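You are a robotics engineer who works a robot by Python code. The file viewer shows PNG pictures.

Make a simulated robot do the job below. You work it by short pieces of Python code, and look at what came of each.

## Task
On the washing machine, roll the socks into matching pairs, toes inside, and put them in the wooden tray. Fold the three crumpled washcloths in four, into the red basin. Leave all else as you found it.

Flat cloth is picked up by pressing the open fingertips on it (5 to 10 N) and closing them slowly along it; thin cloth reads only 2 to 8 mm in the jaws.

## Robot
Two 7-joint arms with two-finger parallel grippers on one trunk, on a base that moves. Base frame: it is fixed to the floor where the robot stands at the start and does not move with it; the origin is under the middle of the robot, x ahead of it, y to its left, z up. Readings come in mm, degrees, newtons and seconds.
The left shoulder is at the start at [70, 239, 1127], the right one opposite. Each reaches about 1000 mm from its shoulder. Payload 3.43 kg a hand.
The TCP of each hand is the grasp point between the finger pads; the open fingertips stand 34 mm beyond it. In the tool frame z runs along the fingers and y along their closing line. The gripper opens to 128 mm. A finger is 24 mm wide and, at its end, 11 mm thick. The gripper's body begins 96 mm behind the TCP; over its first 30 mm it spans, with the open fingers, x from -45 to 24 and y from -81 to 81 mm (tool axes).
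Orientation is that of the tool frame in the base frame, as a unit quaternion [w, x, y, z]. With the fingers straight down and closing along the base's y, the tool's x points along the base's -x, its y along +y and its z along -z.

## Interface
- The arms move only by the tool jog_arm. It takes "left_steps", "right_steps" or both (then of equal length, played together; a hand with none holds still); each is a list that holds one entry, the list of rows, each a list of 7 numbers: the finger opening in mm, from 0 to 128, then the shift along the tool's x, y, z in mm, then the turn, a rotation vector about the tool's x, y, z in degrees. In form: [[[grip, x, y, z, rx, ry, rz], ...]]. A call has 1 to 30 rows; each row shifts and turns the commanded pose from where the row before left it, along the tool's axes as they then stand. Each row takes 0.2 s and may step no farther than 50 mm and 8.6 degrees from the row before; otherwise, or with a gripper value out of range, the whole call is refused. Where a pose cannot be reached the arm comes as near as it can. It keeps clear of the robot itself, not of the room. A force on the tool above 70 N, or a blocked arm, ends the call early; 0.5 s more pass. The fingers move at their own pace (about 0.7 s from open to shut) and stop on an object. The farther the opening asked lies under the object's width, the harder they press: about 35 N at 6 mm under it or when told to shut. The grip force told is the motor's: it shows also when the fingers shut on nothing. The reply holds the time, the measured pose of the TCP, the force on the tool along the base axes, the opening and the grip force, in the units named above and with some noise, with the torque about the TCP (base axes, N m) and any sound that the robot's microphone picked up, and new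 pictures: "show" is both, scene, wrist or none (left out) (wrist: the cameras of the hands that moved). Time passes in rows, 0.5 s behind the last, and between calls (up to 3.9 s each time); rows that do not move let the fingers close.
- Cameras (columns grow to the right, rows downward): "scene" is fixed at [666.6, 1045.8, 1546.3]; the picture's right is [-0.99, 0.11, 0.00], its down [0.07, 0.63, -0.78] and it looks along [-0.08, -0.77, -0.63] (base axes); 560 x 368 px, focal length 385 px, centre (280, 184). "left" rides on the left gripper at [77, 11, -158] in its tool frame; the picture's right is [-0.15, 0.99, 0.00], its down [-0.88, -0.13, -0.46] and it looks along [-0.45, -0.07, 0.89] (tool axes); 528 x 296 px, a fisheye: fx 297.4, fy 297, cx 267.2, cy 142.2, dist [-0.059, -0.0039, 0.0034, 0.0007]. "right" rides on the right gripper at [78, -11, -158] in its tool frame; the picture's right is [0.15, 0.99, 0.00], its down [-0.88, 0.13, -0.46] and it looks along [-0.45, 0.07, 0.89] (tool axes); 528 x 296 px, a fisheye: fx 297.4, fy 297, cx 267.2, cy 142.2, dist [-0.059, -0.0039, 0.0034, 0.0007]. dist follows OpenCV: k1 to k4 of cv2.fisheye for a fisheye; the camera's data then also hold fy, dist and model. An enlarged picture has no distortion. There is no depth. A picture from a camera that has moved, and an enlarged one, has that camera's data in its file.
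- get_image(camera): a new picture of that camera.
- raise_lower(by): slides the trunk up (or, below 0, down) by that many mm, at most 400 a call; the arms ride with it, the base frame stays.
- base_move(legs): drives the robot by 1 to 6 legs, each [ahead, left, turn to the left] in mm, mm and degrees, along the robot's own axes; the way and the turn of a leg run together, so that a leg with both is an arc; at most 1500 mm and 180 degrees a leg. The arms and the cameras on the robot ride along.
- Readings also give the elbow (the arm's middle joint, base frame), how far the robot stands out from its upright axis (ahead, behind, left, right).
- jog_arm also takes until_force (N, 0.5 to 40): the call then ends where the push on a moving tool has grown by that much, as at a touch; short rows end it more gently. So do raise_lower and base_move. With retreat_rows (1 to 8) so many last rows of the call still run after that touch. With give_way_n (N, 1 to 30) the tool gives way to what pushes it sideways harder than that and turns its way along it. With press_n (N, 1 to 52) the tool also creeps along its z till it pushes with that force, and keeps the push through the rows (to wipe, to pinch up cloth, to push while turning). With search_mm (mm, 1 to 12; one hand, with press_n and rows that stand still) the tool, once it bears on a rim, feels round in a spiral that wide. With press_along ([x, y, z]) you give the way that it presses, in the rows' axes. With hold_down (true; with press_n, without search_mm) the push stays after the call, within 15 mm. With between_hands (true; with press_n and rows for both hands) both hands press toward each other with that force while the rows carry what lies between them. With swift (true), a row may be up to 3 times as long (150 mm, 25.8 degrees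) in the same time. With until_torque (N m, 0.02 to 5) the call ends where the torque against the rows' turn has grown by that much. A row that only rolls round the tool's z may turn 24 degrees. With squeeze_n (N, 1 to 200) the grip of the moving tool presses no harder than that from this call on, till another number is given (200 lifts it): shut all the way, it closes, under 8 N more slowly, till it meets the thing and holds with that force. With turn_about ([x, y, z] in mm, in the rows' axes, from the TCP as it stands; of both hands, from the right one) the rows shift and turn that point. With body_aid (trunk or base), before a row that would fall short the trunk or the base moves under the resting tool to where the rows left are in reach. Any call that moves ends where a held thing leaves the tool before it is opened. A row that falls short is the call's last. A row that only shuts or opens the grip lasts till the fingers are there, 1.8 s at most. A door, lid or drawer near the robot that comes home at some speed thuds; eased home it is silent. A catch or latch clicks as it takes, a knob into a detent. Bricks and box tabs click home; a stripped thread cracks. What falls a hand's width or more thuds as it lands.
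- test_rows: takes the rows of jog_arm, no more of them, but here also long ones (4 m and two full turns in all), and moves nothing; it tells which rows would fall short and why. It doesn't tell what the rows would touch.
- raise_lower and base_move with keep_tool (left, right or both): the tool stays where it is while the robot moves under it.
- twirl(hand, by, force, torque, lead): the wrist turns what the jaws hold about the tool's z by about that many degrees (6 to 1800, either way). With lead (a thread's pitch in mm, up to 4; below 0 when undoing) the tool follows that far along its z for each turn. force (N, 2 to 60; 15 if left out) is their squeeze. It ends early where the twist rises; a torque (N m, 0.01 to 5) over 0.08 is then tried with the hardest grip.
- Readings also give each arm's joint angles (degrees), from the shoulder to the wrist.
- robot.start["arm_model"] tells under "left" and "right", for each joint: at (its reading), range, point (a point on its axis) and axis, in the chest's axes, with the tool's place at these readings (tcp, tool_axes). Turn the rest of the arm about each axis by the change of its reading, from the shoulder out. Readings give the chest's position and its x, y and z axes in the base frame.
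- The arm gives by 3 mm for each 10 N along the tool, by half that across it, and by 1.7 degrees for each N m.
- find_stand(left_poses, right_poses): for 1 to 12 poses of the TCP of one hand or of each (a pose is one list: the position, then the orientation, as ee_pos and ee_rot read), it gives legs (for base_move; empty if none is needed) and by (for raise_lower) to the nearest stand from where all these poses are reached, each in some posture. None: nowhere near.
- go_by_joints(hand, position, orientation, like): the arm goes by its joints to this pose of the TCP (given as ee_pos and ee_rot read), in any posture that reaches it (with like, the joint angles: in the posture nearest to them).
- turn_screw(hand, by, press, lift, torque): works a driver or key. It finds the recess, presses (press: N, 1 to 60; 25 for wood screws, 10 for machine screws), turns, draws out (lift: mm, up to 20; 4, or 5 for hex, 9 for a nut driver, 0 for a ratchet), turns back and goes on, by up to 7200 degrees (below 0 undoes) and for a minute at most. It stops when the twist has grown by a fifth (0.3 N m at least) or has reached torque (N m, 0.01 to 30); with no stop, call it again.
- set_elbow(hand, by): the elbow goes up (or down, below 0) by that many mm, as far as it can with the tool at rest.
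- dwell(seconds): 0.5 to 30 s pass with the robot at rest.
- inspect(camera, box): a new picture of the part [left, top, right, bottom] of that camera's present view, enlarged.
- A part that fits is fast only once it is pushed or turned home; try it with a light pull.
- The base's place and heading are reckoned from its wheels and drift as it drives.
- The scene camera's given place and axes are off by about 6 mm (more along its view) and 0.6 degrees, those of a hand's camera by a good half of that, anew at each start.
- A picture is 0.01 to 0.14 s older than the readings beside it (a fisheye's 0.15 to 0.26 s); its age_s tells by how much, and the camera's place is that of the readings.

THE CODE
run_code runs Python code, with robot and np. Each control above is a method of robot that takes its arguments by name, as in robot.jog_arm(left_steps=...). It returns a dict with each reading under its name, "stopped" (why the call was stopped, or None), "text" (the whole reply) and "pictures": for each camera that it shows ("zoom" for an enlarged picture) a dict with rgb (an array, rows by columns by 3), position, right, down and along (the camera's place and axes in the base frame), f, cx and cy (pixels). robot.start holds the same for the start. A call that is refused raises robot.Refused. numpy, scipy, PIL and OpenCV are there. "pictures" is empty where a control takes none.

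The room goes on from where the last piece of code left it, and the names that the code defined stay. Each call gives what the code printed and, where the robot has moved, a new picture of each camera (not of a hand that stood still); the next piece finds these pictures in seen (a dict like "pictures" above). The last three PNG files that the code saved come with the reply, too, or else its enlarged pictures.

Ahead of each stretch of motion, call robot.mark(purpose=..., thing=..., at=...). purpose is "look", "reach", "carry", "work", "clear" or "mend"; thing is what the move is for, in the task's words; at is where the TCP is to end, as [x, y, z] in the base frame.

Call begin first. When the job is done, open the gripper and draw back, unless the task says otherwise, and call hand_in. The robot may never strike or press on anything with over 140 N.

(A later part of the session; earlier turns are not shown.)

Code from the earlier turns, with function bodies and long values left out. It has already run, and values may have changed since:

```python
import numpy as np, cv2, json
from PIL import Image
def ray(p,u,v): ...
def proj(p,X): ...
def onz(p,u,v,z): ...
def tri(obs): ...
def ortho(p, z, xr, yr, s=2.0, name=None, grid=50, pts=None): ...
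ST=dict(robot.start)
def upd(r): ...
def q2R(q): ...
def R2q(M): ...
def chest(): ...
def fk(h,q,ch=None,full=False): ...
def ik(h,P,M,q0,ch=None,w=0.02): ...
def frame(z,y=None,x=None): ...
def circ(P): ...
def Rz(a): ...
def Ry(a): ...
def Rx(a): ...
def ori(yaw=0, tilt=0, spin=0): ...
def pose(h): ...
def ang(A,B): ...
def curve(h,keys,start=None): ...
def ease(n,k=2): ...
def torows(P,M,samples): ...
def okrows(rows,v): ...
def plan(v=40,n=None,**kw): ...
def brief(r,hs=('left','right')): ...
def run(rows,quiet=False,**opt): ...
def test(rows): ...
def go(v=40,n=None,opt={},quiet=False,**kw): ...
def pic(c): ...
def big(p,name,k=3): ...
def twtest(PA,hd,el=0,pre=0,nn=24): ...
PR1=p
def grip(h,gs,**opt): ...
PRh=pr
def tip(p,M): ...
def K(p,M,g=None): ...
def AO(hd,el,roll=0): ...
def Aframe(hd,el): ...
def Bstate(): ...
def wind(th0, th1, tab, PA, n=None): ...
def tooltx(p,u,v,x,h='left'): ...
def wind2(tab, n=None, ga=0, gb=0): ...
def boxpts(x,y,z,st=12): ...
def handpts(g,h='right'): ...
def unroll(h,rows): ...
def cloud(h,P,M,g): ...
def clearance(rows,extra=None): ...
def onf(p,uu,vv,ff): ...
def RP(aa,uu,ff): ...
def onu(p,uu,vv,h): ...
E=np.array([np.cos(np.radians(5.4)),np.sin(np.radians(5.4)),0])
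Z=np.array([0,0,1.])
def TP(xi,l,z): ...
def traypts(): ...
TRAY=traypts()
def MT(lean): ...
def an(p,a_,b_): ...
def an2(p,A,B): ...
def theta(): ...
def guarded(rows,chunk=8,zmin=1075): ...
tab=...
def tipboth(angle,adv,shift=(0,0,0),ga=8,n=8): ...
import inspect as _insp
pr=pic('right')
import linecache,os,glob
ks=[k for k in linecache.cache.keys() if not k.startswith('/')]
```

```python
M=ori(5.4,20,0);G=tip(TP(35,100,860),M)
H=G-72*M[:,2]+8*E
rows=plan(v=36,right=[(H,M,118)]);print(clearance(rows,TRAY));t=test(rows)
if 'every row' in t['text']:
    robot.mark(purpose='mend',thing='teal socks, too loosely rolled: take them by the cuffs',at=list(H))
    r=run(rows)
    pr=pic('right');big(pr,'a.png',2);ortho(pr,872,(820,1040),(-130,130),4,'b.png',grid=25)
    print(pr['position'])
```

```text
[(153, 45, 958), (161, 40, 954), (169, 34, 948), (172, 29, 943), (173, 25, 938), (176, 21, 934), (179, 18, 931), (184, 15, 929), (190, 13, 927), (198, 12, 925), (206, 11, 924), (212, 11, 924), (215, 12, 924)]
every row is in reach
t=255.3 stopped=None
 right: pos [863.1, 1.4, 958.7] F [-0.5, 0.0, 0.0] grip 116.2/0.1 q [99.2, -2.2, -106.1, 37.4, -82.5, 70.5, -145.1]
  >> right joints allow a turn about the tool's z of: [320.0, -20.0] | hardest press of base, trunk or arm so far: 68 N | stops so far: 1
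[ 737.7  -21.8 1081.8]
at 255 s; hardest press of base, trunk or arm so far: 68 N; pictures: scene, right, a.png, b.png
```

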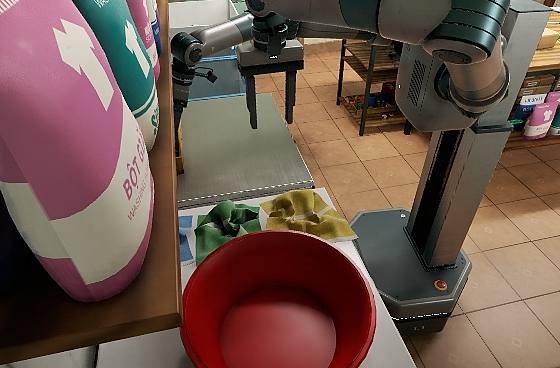

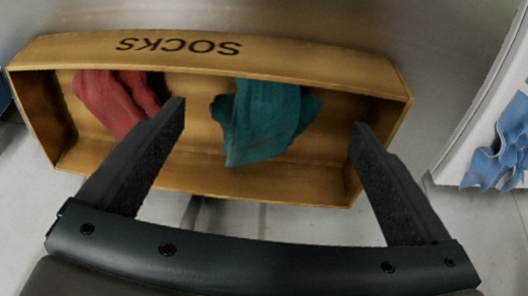

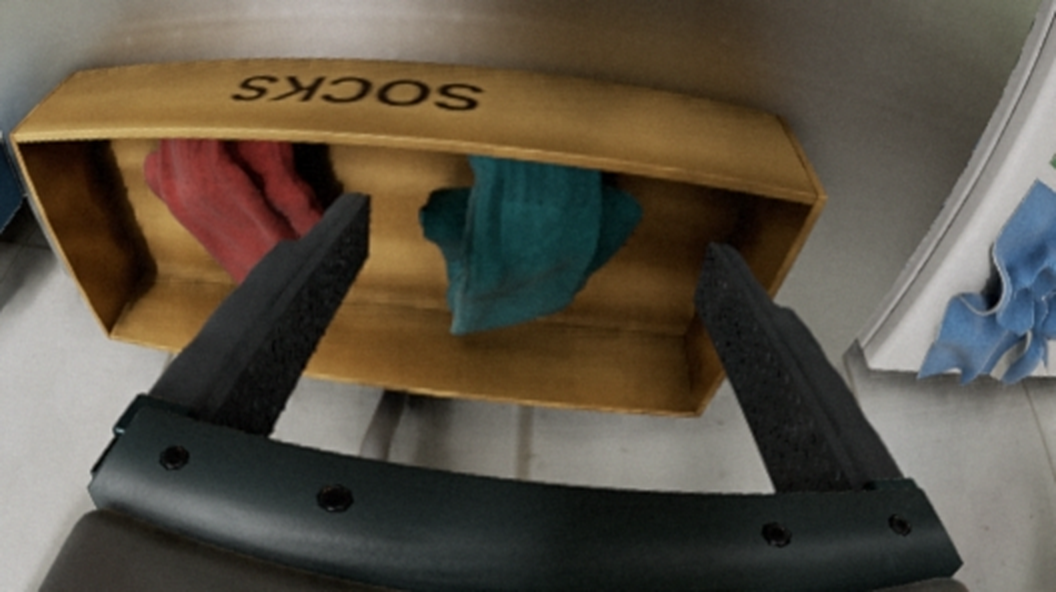

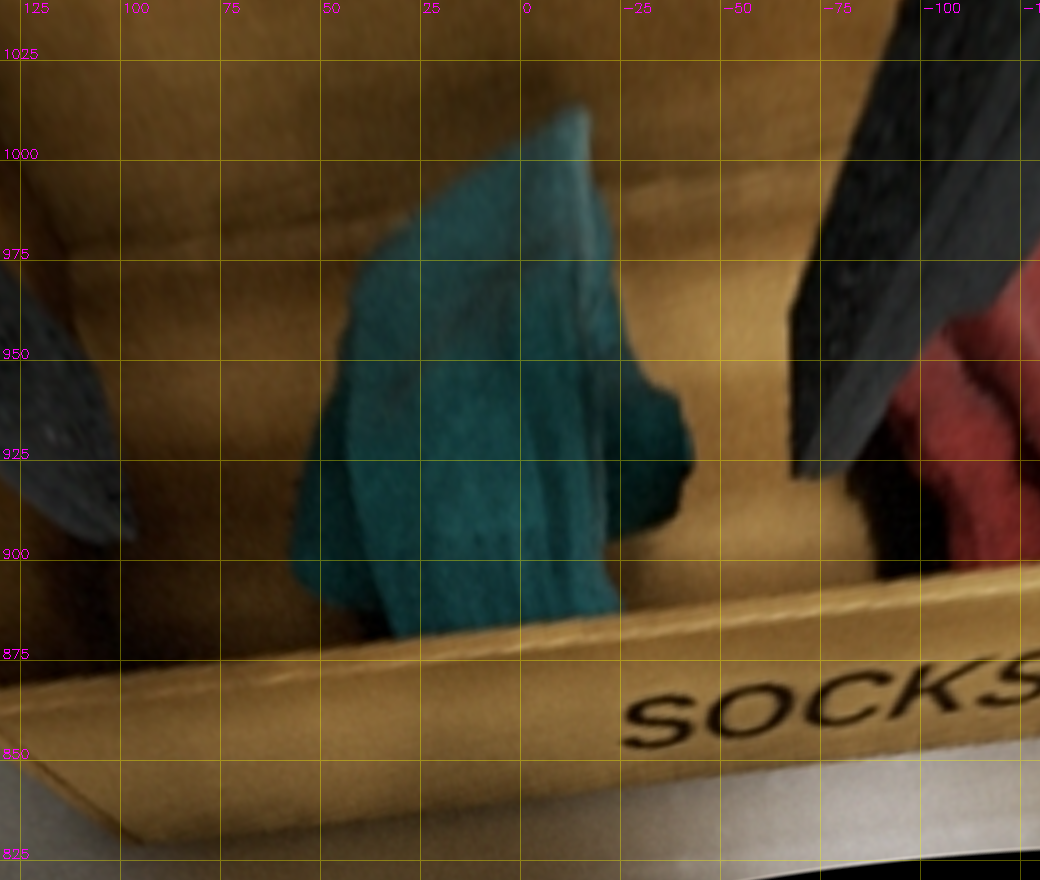

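```python
G=tip([890,14,861.5],M)
robot.mark(purpose='mend',thing='teal socks: take them by the cuffs',at=list(G))
rows=plan(v=14,right=[(G-30*M[:,2]+3*E,M,108),(G,M,108)]);t=test(rows)
r=run(rows,until_force=4)
big(pic('right'),'a.png',2)
if not r['stopped'] or pose('right')[0][2]<G[2]+4:
    r=run({'right':[[60,0,0,0.1,0,0,0],[28,0,0,0.1,0,0,0],[0,0,0,0,0,0,0]]},squeeze_n=25)
    big(pic('right'),'b.png',2)
```

```text
every row is in reach
t=259.3 stopped=None
 right: pos [879.0, 13.0, 893.3] F [-0.8, 0.5, 1.7] grip 109.2/0.1 q [92.1, -9.0, -106.2, 22.7, -83.2, 67.4, -152.3]
  >> right joints allow a turn about the tool's z of: [320.0, -20.0] | hardest press of base, trunk or arm so far: 68 N | stops so far: 1
t=263.8 stopped=None
 right: pos [879.3, 12.1, 893.0] F [0.3, 0.8, 0.9] grip 5.9/29.1 q [92.0, -9.2, -106.0, 22.0, -83.0, 67.6, -152.8]
  >> right joints allow a turn about the tool's z of: [320.0, -20.0] | hardest press of base, trunk or arm so far: 68 N | stops so far: 1
at 264 s; hardest press of base, trunk or arm so far: 68 N; pictures: scene, right, a.png, b.png
```

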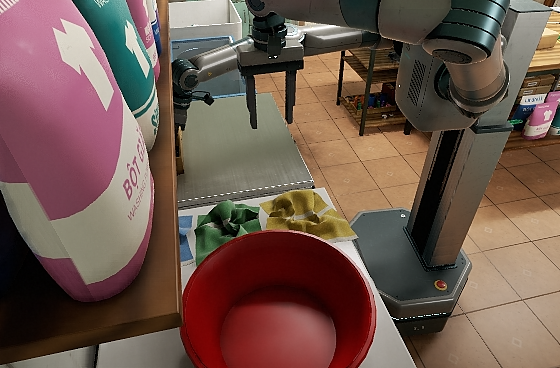

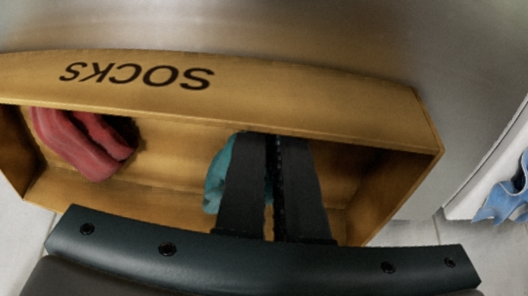

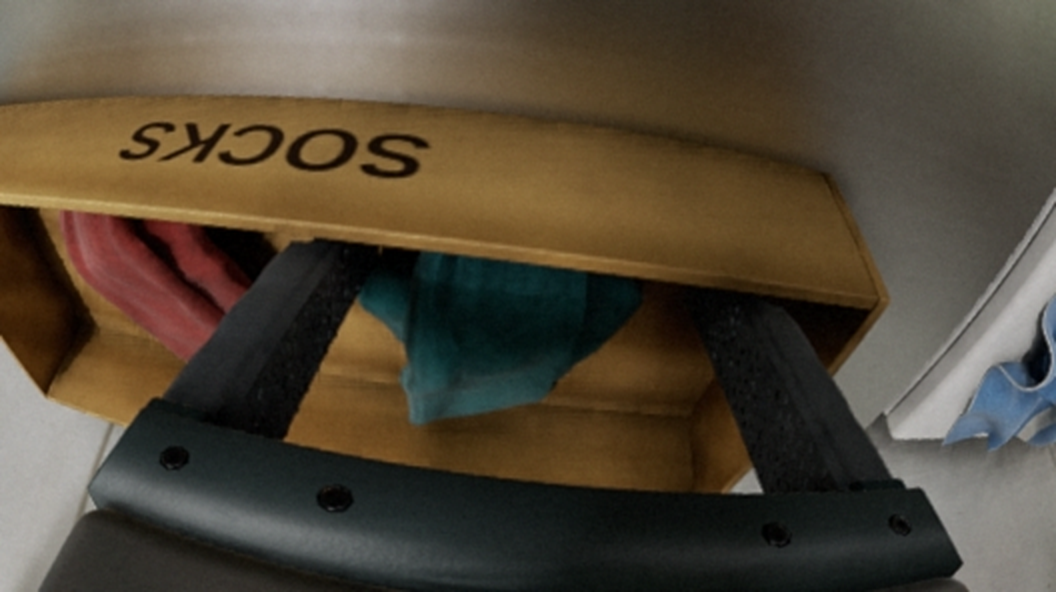

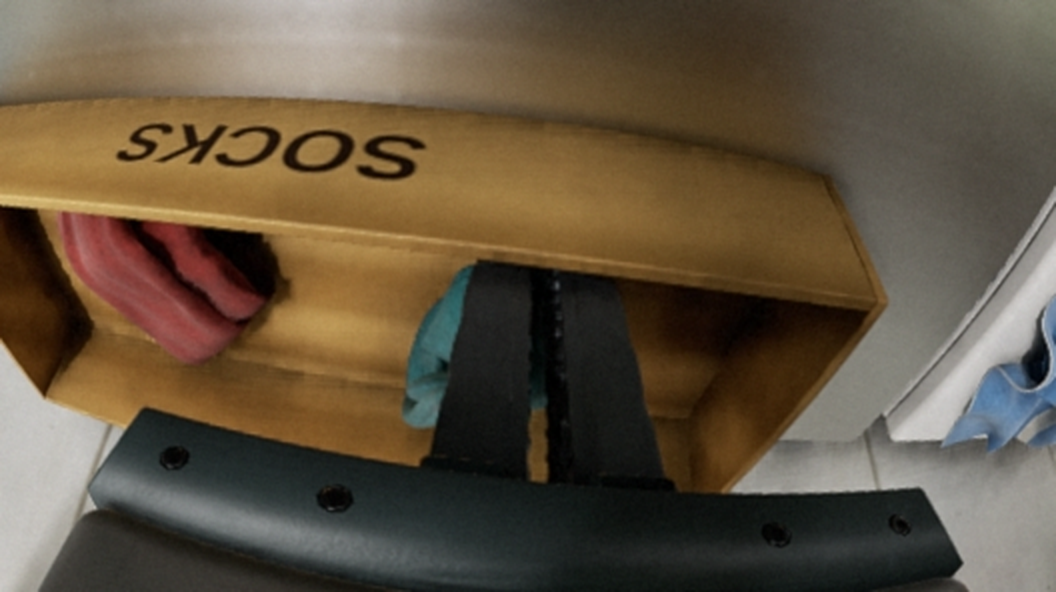

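```python
rows=plan(v=22,right=[([860,10,950],ori(5.4,20,0)),([800,0,1015],ori(8,14,0)),([770,-10,1035],ori(10,10,0))],left=[([600,215,1130],frame(np.array([0.55,-0.6,-0.6])/np.linalg.norm([0.55,-0.6,-0.6]),x=[-0.4,0.4,-0.8]),70)])
print(len(rows['left']),clearance(rows));t=test(rows)
if 'every row' in t['text']:
    robot.mark(purpose='mend',thing='teal socks, lifted out to be rolled again',at=[770,-10,1035])
    r=run(rows);print(ST['left_elbow'])
    big(pic('right'),'a.png',2);big(pic('left'),'b.png',2)
    z1=robot.inspect(camera='scene',box=[160,40,260,170])['pictures']['zoom'];Image.fromarray(z1['rgb']).save('c.png')
```

```text
15 [(232, None, 862), (232, None, 872), (233, None, 886), (231, None, 899), (223, None, 912), (217, None, 923), (211, None, 935), (205, None, 946), (196, None, 956), (188, None, 966), (181, None, 976), (175, None, 984), (167, None, 992), (161, None, 997), (157, None, 999)]
every row is in reach
t=268.1 stopped=None
 right: pos [769.5, -9.8, 1034.9] F [-0.1, 0.1, 0.1] grip 6.3/21.9 q [108.6, 5.9, -104.4, 57.3, -74.6, 82.1, -140.8]
 left: pos [600.6, 218.1, 1131.1] F [0.7, -6.2, -1.3] grip 70.3/0.1 q [152.1, 53.0, -147.3, 120.5, -55.3, 21.1, 173.0]
  >> left joints allow a turn about the tool's z of: [360.0, 0.0] | right joints allow a turn about the tool's z of: [330.0, -30.0] | hardest press of base, trunk or arm so far: 68 N | stops so far: 1
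[222.0, 571.0, 1357.0]
at 268 s; hardest press of base, trunk or arm so far: 68 N; pictures: scene, right, left, a.png, b.png, c.png
```

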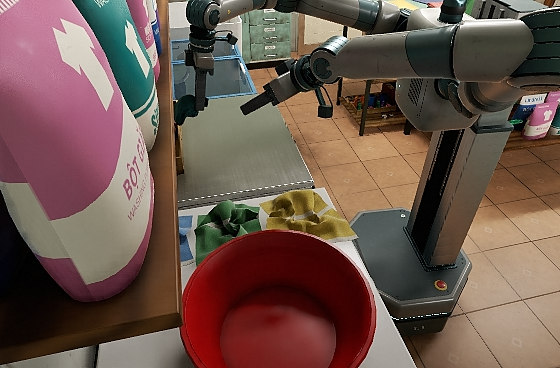

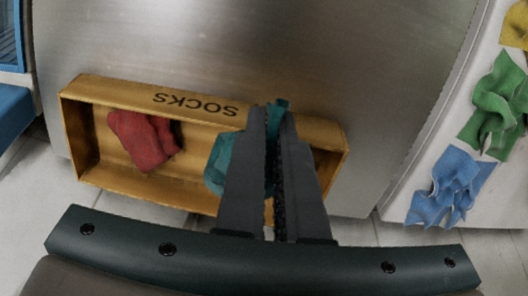

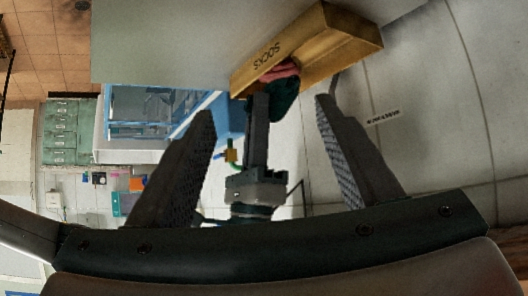

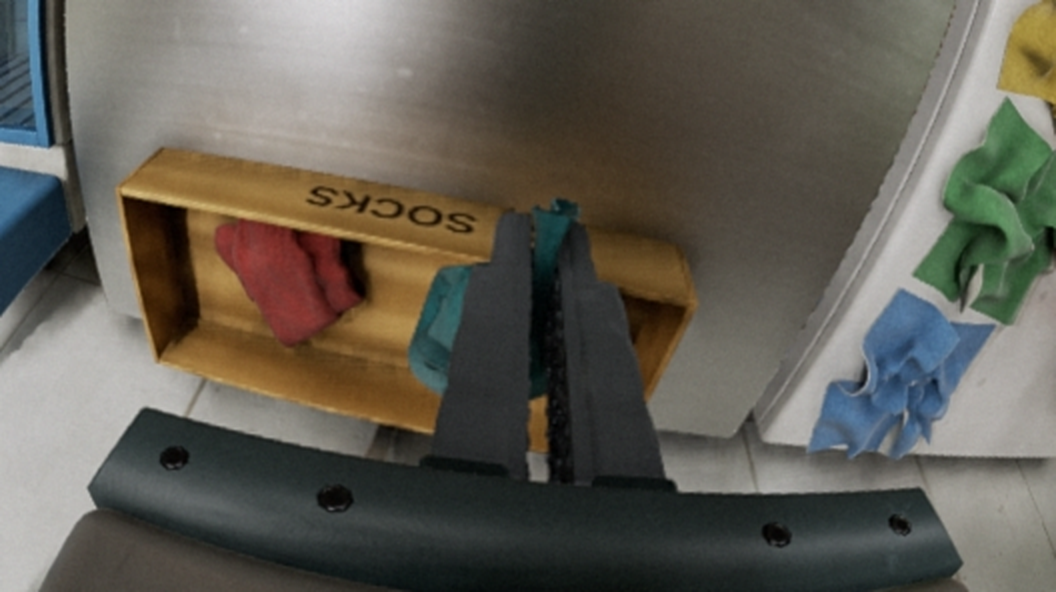

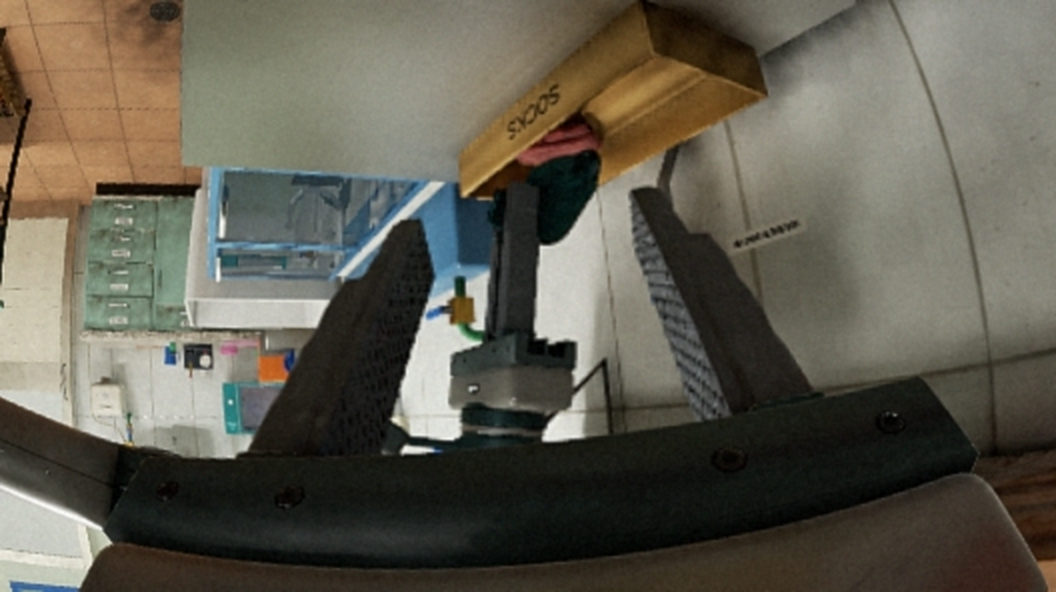

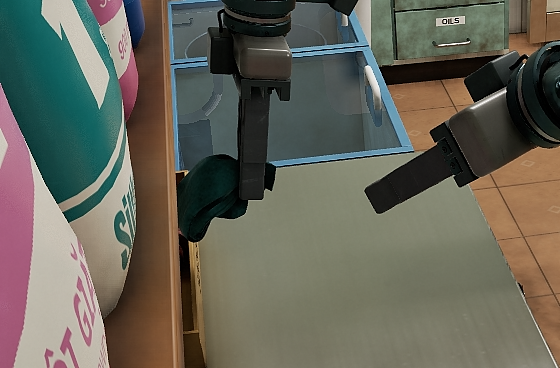

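```python
z1=robot.inspect(camera='scene',box=[168,75,218,115])['pictures']['zoom']
z2=robot.inspect(camera='left',box=[230,50,320,135])['pictures']['zoom']
z3=robot.inspect(camera='right',box=[185,85,320,215])['pictures']['zoom']
def bright(p,name,g=0.55,k=1,rot=False):
    im=(255*(p['rgb']/255.)**g).astype(np.uint8)
    if rot: im=im[::-1,::-1]
    im=Image.fromarray(np.ascontiguousarray(im))
    if k!=1: im=im.resize((int(im.width*k),int(im.height*k)),Image.LANCZOS)
    im.save(name)
bright(z1,'a.png',0.5,1.5);bright(z2,'b.png',0.5,1.5,True);bright(z3,'c.png',0.7,1.5)
```

```text
at 268 s; hardest press of base, trunk or arm so far: 68 N; pictures: a.png, b.png, c.png
```

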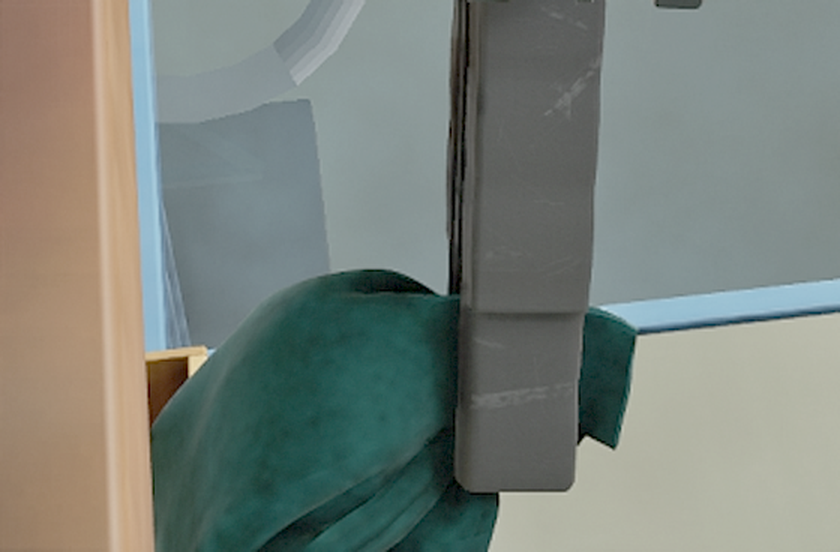

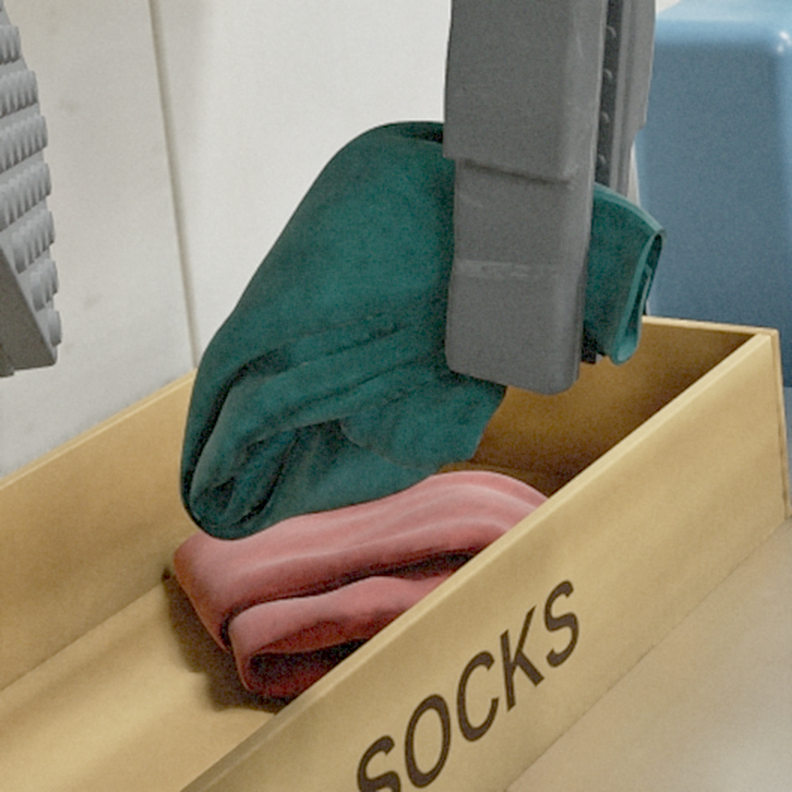

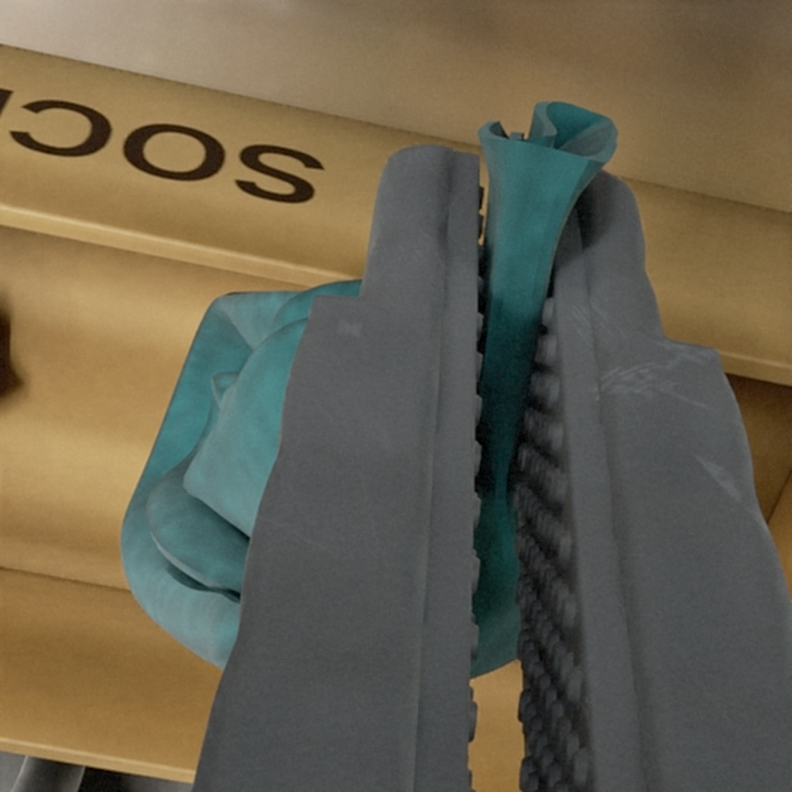

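```python
rows=plan(v=34,right=[([680,-50,1085],ori(12,0,0)),K([600,-90,1110],ori(14,-28,0))],left=[([575,75,1105],AO(-70,-22,0),70)])
print(len(rows['left']),clearance(rows));t=test(rows)
if 'every row' in t['text']:
    robot.mark(purpose='mend',thing='teal socks, hung to unroll',at=list(tip([600,-90,1110],ori(14,-28,0))))
    r=run(rows);print(ST['left_elbow'],ST['right_elbow'])
    z1=robot.inspect(camera='scene',box=[200,35,280,115])['pictures']['zoom']
    z2=robot.inspect(camera='left',box=[190,20,350,200])['pictures']['zoom']
    z3=robot.inspect(camera='right',box=[165,75,330,225])['pictures']['zoom']
    bright(z1,'a.png',0.5,1.5);bright(z2,'b.png',0.5,1.5,True);bright(z3,'c.png',0.7,1.2)
```

```text
8 [(150, None, 1006), (137, None, 1019), (125, None, 1039), (124, None, 1057), (129, None, 1073), (124, None, 1074), (120, None, 1067), (115, None, 1063)]
every row is in reach
t=270.9 stopped=None
 right: pos [615.5, -86.6, 1140.2] F [1.0, -1.5, -1.2] grip 5.9/22.2 q [119.7, 7.5, -115.9, 56.0, -39.9, 114.8, -148.9]
 left: pos [574.8, 75.1, 1104.7] F [1.0, -7.4, -1.1] grip 70.3/0.1 q [120.7, 52.6, -118.4, 122.7, -48.5, 11.4, 150.4]
  >> left joints allow a turn about the tool's z of: [350.0, -120.0] | right joints allow a turn about the tool's z of: [330.0, -20.0] | hardest press of base, trunk or arm so far: 68 N | stops so far: 1
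[321.0, 562.0, 1260.0] [449.0, -267.0, 1329.0]
at 271 s; hardest press of base, trunk or arm so far: 68 N; pictures: scene, right, left, a.png, b.png, c.png
```

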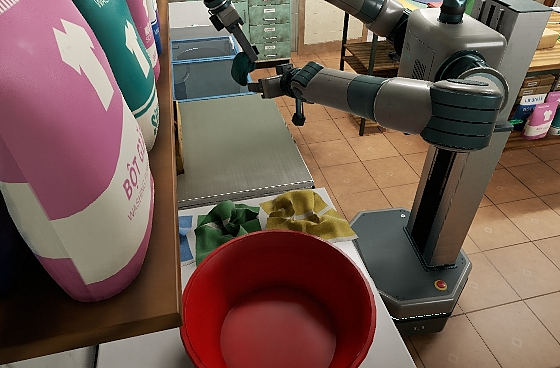

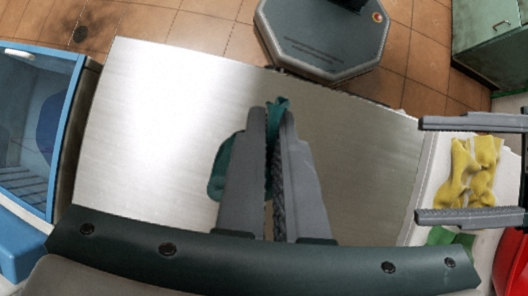

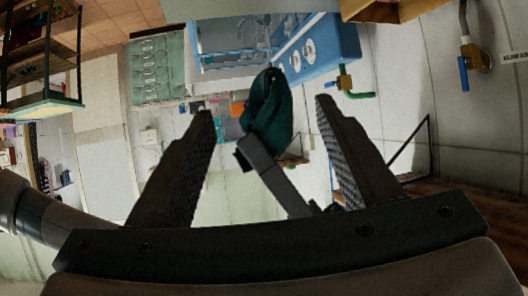

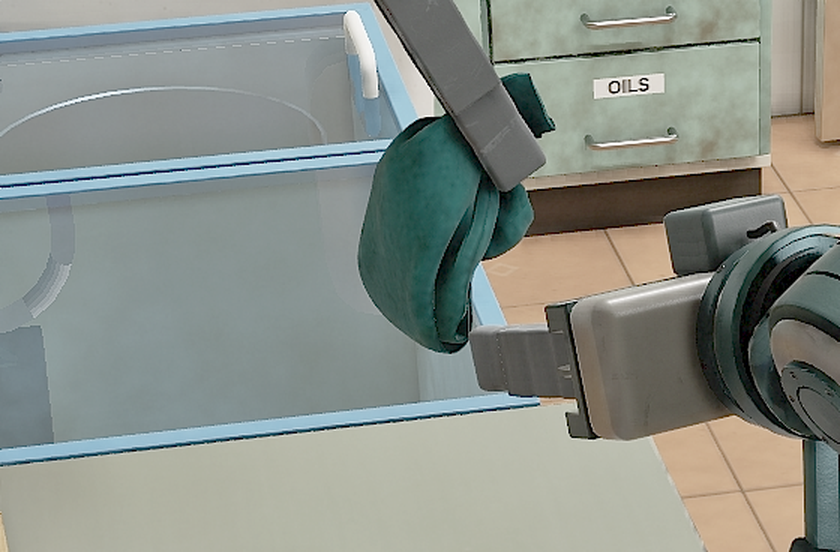

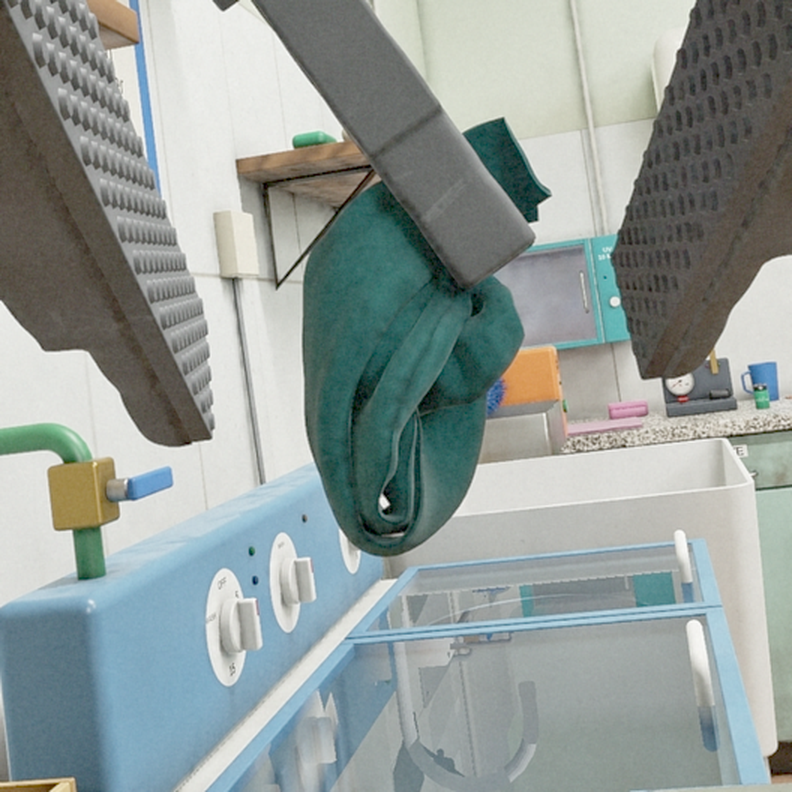

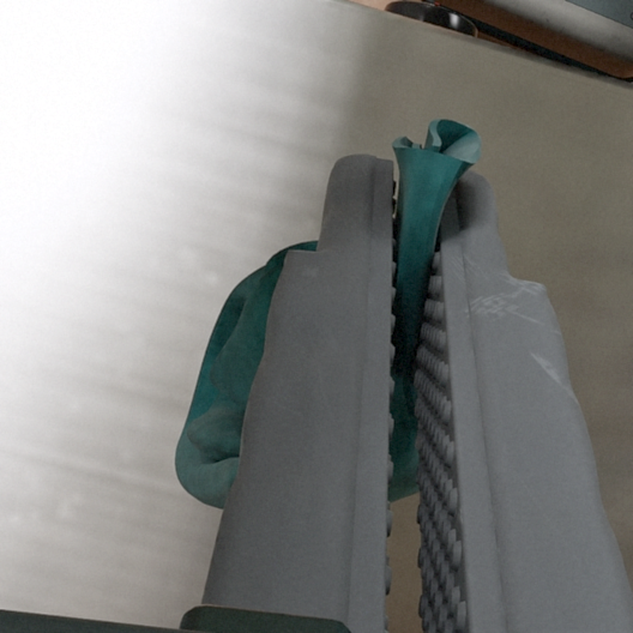

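```python
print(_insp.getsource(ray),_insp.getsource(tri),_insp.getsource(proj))
def unb(z,u,v,k=1.5,rot=False):
    h,w=z['rgb'].shape[:2];u/=k;v/=k
    return (w-u,h-v) if rot else (u,v)
Pb,Mb=pose('right');tb=Pb+34*Mb[:,2]
print(tb,Mb.round(2))
def onplane(p,uv,P0,n):
    o,d=p['position'],ray(p,*uv)
    if isinstance(d,tuple): o,d=d
    o=np.array(o,float);return o+d*((P0-o)@n)/(d@n)
for nm,uv in dict(bottom=(385,552),hollow=(385,500),farside=(305,380),nearside=(485,430),flap=(522,335),tipc=(468,288),far2=(325,490),near2=(465,490)).items():
    print(nm,[onplane(z2,unb(z2,*uv,1.5,True),tb+s*Mb[:,1],Mb[:,1]).round() for s in(14,0,-30)])
print('scene',[onplane(z1,unb(z1,452,352),tb+s*Mb[:,1],Mb[:,1]).round() for s in(14,0,-30)],onplane(z1,unb(z1,505,191),tb+14*Mb[:,1],Mb[:,1]).round())
for uv in((178,455),(215,505)): print([onplane(z3,unb(z3,*uv,1.2),np.array([0,0,zz]),Z).round() for zz in(1090,1060,1040)])
```

```text
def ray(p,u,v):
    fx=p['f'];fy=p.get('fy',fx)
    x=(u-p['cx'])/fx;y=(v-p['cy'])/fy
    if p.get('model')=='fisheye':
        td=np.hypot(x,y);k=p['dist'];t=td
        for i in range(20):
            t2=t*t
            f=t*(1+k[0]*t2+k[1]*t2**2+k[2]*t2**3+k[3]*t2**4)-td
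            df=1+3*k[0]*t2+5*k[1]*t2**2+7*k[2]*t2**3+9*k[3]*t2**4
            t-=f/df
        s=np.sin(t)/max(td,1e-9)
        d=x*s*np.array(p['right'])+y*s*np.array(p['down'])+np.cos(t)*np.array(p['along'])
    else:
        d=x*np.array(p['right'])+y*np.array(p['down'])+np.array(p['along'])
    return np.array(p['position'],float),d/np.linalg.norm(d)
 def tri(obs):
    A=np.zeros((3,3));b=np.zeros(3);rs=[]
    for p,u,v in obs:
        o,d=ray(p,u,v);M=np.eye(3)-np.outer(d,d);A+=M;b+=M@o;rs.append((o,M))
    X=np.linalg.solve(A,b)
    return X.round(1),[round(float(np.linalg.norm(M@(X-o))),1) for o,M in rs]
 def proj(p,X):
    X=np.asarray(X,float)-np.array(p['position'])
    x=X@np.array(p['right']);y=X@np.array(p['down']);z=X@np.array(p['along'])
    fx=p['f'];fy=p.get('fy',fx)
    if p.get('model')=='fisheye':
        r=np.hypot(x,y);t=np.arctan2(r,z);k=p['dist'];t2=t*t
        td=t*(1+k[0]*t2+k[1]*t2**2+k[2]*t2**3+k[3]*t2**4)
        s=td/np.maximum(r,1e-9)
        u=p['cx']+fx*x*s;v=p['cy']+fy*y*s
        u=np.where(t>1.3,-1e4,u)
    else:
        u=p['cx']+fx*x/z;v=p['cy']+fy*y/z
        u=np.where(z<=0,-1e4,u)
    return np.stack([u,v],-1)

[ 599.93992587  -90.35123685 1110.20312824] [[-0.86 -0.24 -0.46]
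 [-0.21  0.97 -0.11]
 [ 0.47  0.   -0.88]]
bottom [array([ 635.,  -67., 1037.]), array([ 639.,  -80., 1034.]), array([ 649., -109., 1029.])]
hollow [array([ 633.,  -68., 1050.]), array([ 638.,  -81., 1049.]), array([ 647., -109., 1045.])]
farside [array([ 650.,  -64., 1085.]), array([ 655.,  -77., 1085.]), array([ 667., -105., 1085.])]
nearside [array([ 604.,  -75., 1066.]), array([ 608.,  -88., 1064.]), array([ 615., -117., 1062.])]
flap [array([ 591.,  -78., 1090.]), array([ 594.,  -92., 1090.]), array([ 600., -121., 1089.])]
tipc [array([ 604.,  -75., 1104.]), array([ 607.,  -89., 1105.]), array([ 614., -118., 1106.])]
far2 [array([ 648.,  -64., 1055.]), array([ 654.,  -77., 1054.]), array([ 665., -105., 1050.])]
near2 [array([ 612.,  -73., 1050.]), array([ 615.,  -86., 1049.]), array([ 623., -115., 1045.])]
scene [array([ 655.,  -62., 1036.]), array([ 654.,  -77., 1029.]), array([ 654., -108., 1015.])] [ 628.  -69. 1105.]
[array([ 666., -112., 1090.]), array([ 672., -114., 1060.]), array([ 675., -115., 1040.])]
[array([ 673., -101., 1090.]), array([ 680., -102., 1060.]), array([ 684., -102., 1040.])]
at 271 s; hardest press of base, trunk or arm so far: 68 N; pictures: none, as the robot has not moved
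```

```python
Mg=AO(-75,-18,0);PA0=tip([643,-103,1041],Mg)
rows=plan(v=24,left=[(PA0-55*Mg[:,2],Mg,74),(PA0,Mg,72)]);print(clearance(rows));t=test(rows)
if 'every row' in t['text']:
    robot.mark(purpose='mend',thing='teal socks, held at the heel fold',at=list(PA0))
    r=run(rows);print(ST['left_elbow'])
    z2=robot.inspect(camera='left',box=[180,20,360,220])['pictures']['zoom'];bright(z2,'a.png',0.6,1.2,True)
    z1=robot.inspect(camera='scene',box=[215,35,275,100])['pictures']['zoom'];bright(z1,'b.png',0.5,1.5)
    big(pic('right'),'c.png',2)
```

```text
[(105, None, 1059), (89, None, 1051), (66, None, 1039), (47, None, 1027), (38, None, 1016), (38, None, 1007), (38, None, 1001), (38, None, 998)]
every row is in reach
t=273.0 stopped=None
 left: pos [634.1, -72.7, 1051.8] F [0.8, -7.6, -1.0] grip 73.3/0.2 q [103.1, 32.8, -108.5, 107.4, -44.6, 5.1, 140.9]
  >> left joints allow a turn about the tool's z of: [340.0, -140.0] | hardest press of base, trunk or arm so far: 68 N | stops so far: 1
[439.0, 445.0, 1205.0]
at 273 s; hardest press of base, trunk or arm so far: 68 N; pictures: scene, left, a.png, b.png, c.png
```

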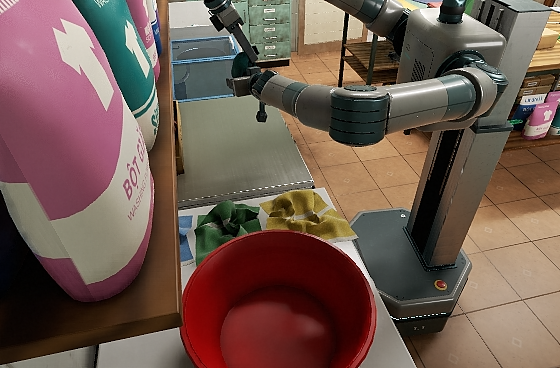

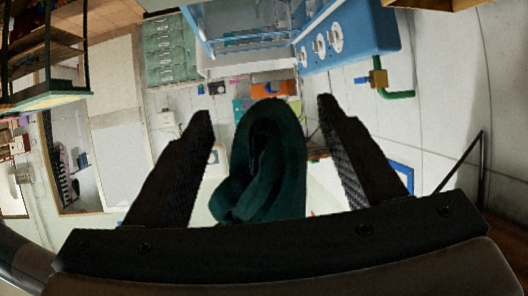

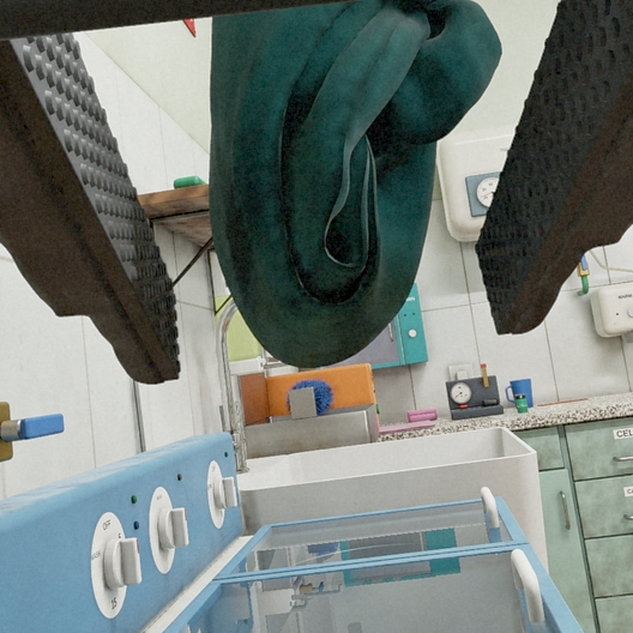

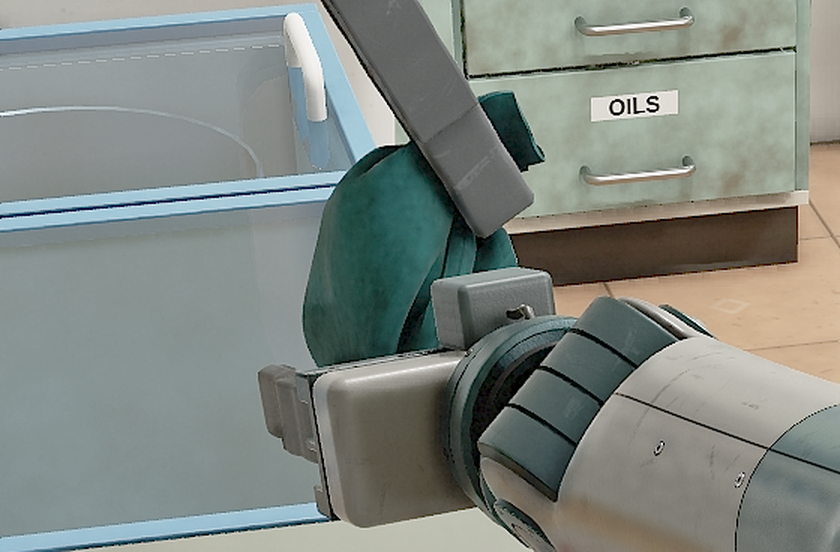

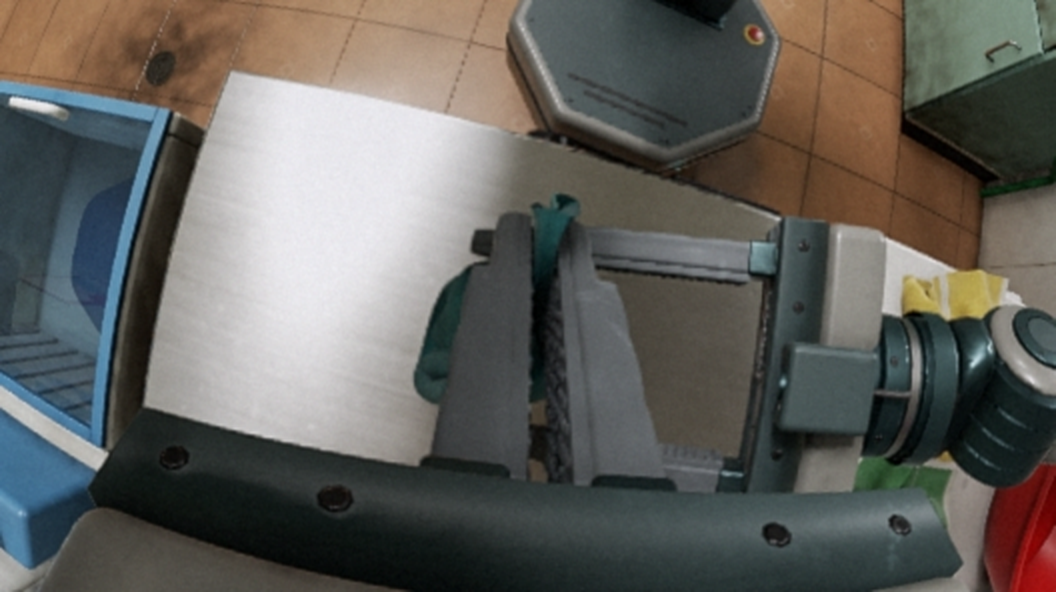

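```python
r=run({'left':[[30,0,0,2,0,0,0],[0,0,0,0,0,0,0]]},squeeze_n=5)
if 3<ST['left_grip_width']<25:
    Pb,Mb=pose('right')
    robot.mark(purpose='mend',thing='teal socks, cuff let go for a flat grip',at=list(Pb-50*Mb[:,2]))
    r=run({'right':[[40,0,0,0,0,0,0],[76,0,0,-6,0,0,0],[80,0,0,-16,0,0,0],[80,0,0,-18,0,0,0],[80,0,0,-10,0,0,0]]});brief(r,['left'])
    z2=robot.inspect(camera='left',box=[170,60,370,240])['pictures']['zoom'];bright(z2,'a.png',0.6,1.2,True)
    z1=robot.inspect(camera='scene',box=[215,35,275,100])['pictures']['zoom'];bright(z1,'b.png',0.5,1.5)
    z3=robot.inspect(camera='right',box=[170,60,360,230])['pictures']['zoom'];bright(z3,'c.png',0.7,1.4)
```

```text
t=277.6 stopped=None
 left: pos [635.1, -74.8, 1051.1] F [0.5, -7.9, -0.8] grip 8.2/9.8 q [102.6, 32.6, -108.0, 107.0, -44.2, 5.2, 140.4]
  >> left joints allow a turn about the tool's z of: [340.0, -150.0] | hardest press of base, trunk or arm so far: 68 N | stops so far: 1
t=279.4 stopped=None
 right: pos [632.0, -81.8, 1174.4] F [0.7, -0.9, -1.6] grip 80.2/0.1 q [128.1, -3.9, -146.4, 44.5, -17.5, 114.6, -166.7]
  >> right hand out of reach, approached as far as the arm can: row 5 (row 5: joint 3, 6 at its end (1 is at the shoulder); short by 12.0 mm and 0.0 degrees) | right joints allow a turn about the tool's z of: [340.0, 0.0] | hardest press of base, trunk or arm so far: 68 N | stops so far: 1
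t=279.4 stopped=None
 left: pos [635.2, -74.7, 1050.9] F [0.5, -8.0, -1.0] grip 7.3/29.1 q [103.2, 32.4, -108.5, 107.0, -44.1, 5.4, 140.6]
  >> right hand out of reach, approached as far as the arm can: row 5 (row 5: joint 3, 6 at its end (1 is at the shoulder); short by 12.0 mm and 0.0 degrees) | right joints allow a turn about the tool's z of: [340.0, 0.0] | hardest press of base, trunk or arm so far: 68 N | stops so far: 1
at 280 s; hardest press of base, trunk or arm so far: 68 N; pictures: scene, right, left, a.png, b.png, c.png
```

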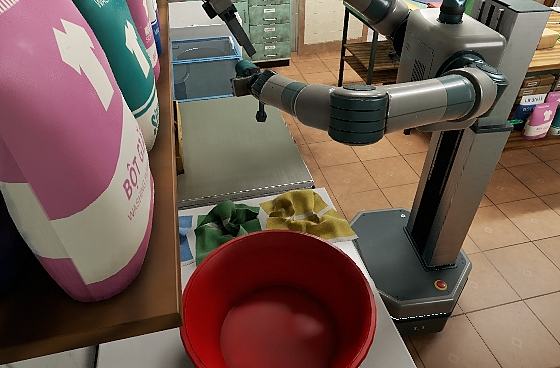

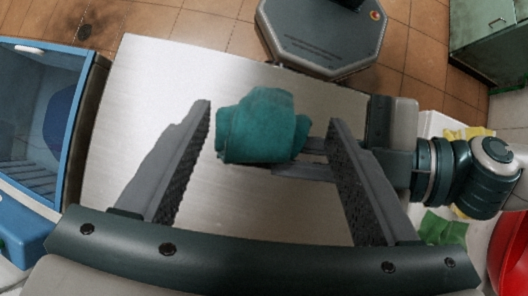

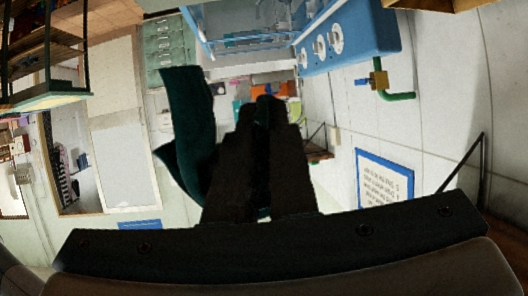

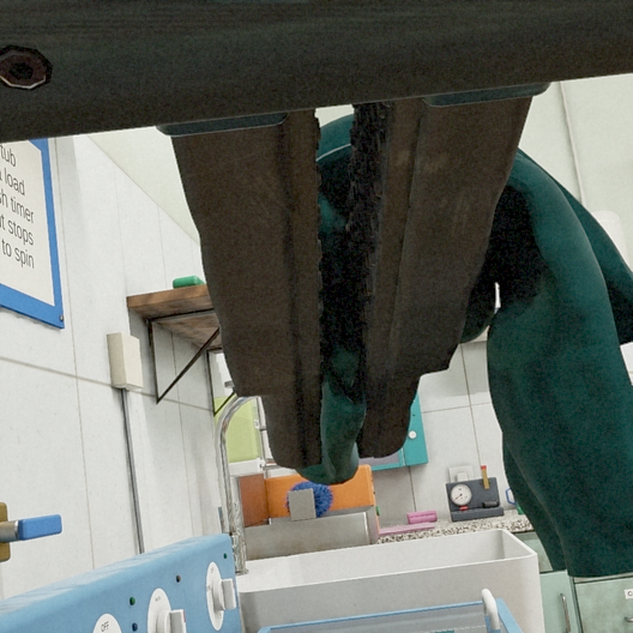

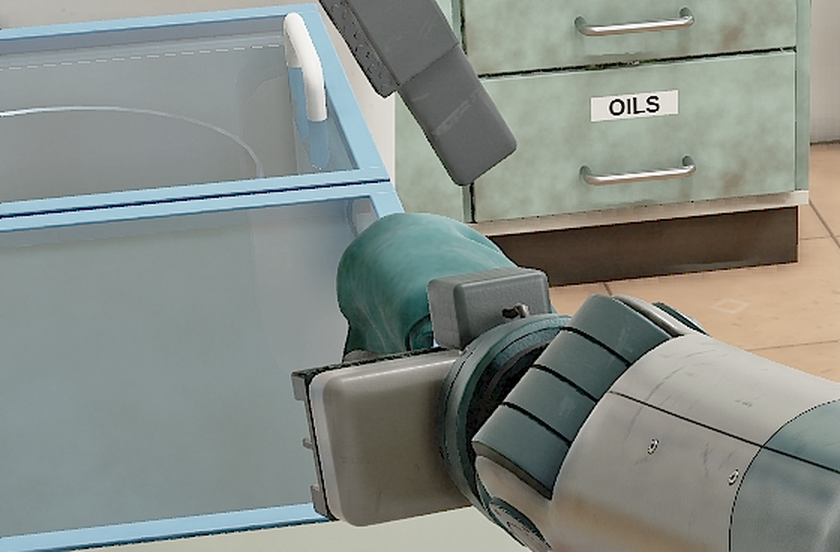

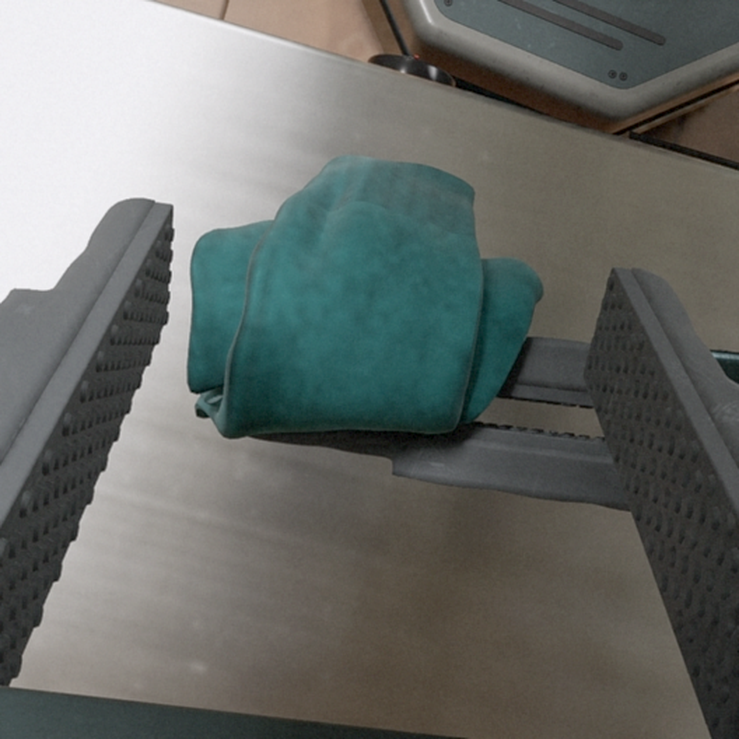

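```python
z2=robot.inspect(camera='left',box=[120,40,310,235])['pictures']['zoom'];bright(z2,'a.png',0.45,1.5,True)
z3=robot.inspect(camera='right',box=[200,70,330,180])['pictures']['zoom'];bright(z3,'b.png',0.7,1.5)
print(z2['rgb'].shape,z3['rgb'].shape,z2['position'],z3['position'])
```

```text
(528, 528, 3) (528, 528, 3) [ 601.6   97.1 1025.7] [ 639.2  -90.9 1351.3]
at 281 s; hardest press of base, trunk or arm so far: 68 N; pictures: a.png, b.png
```

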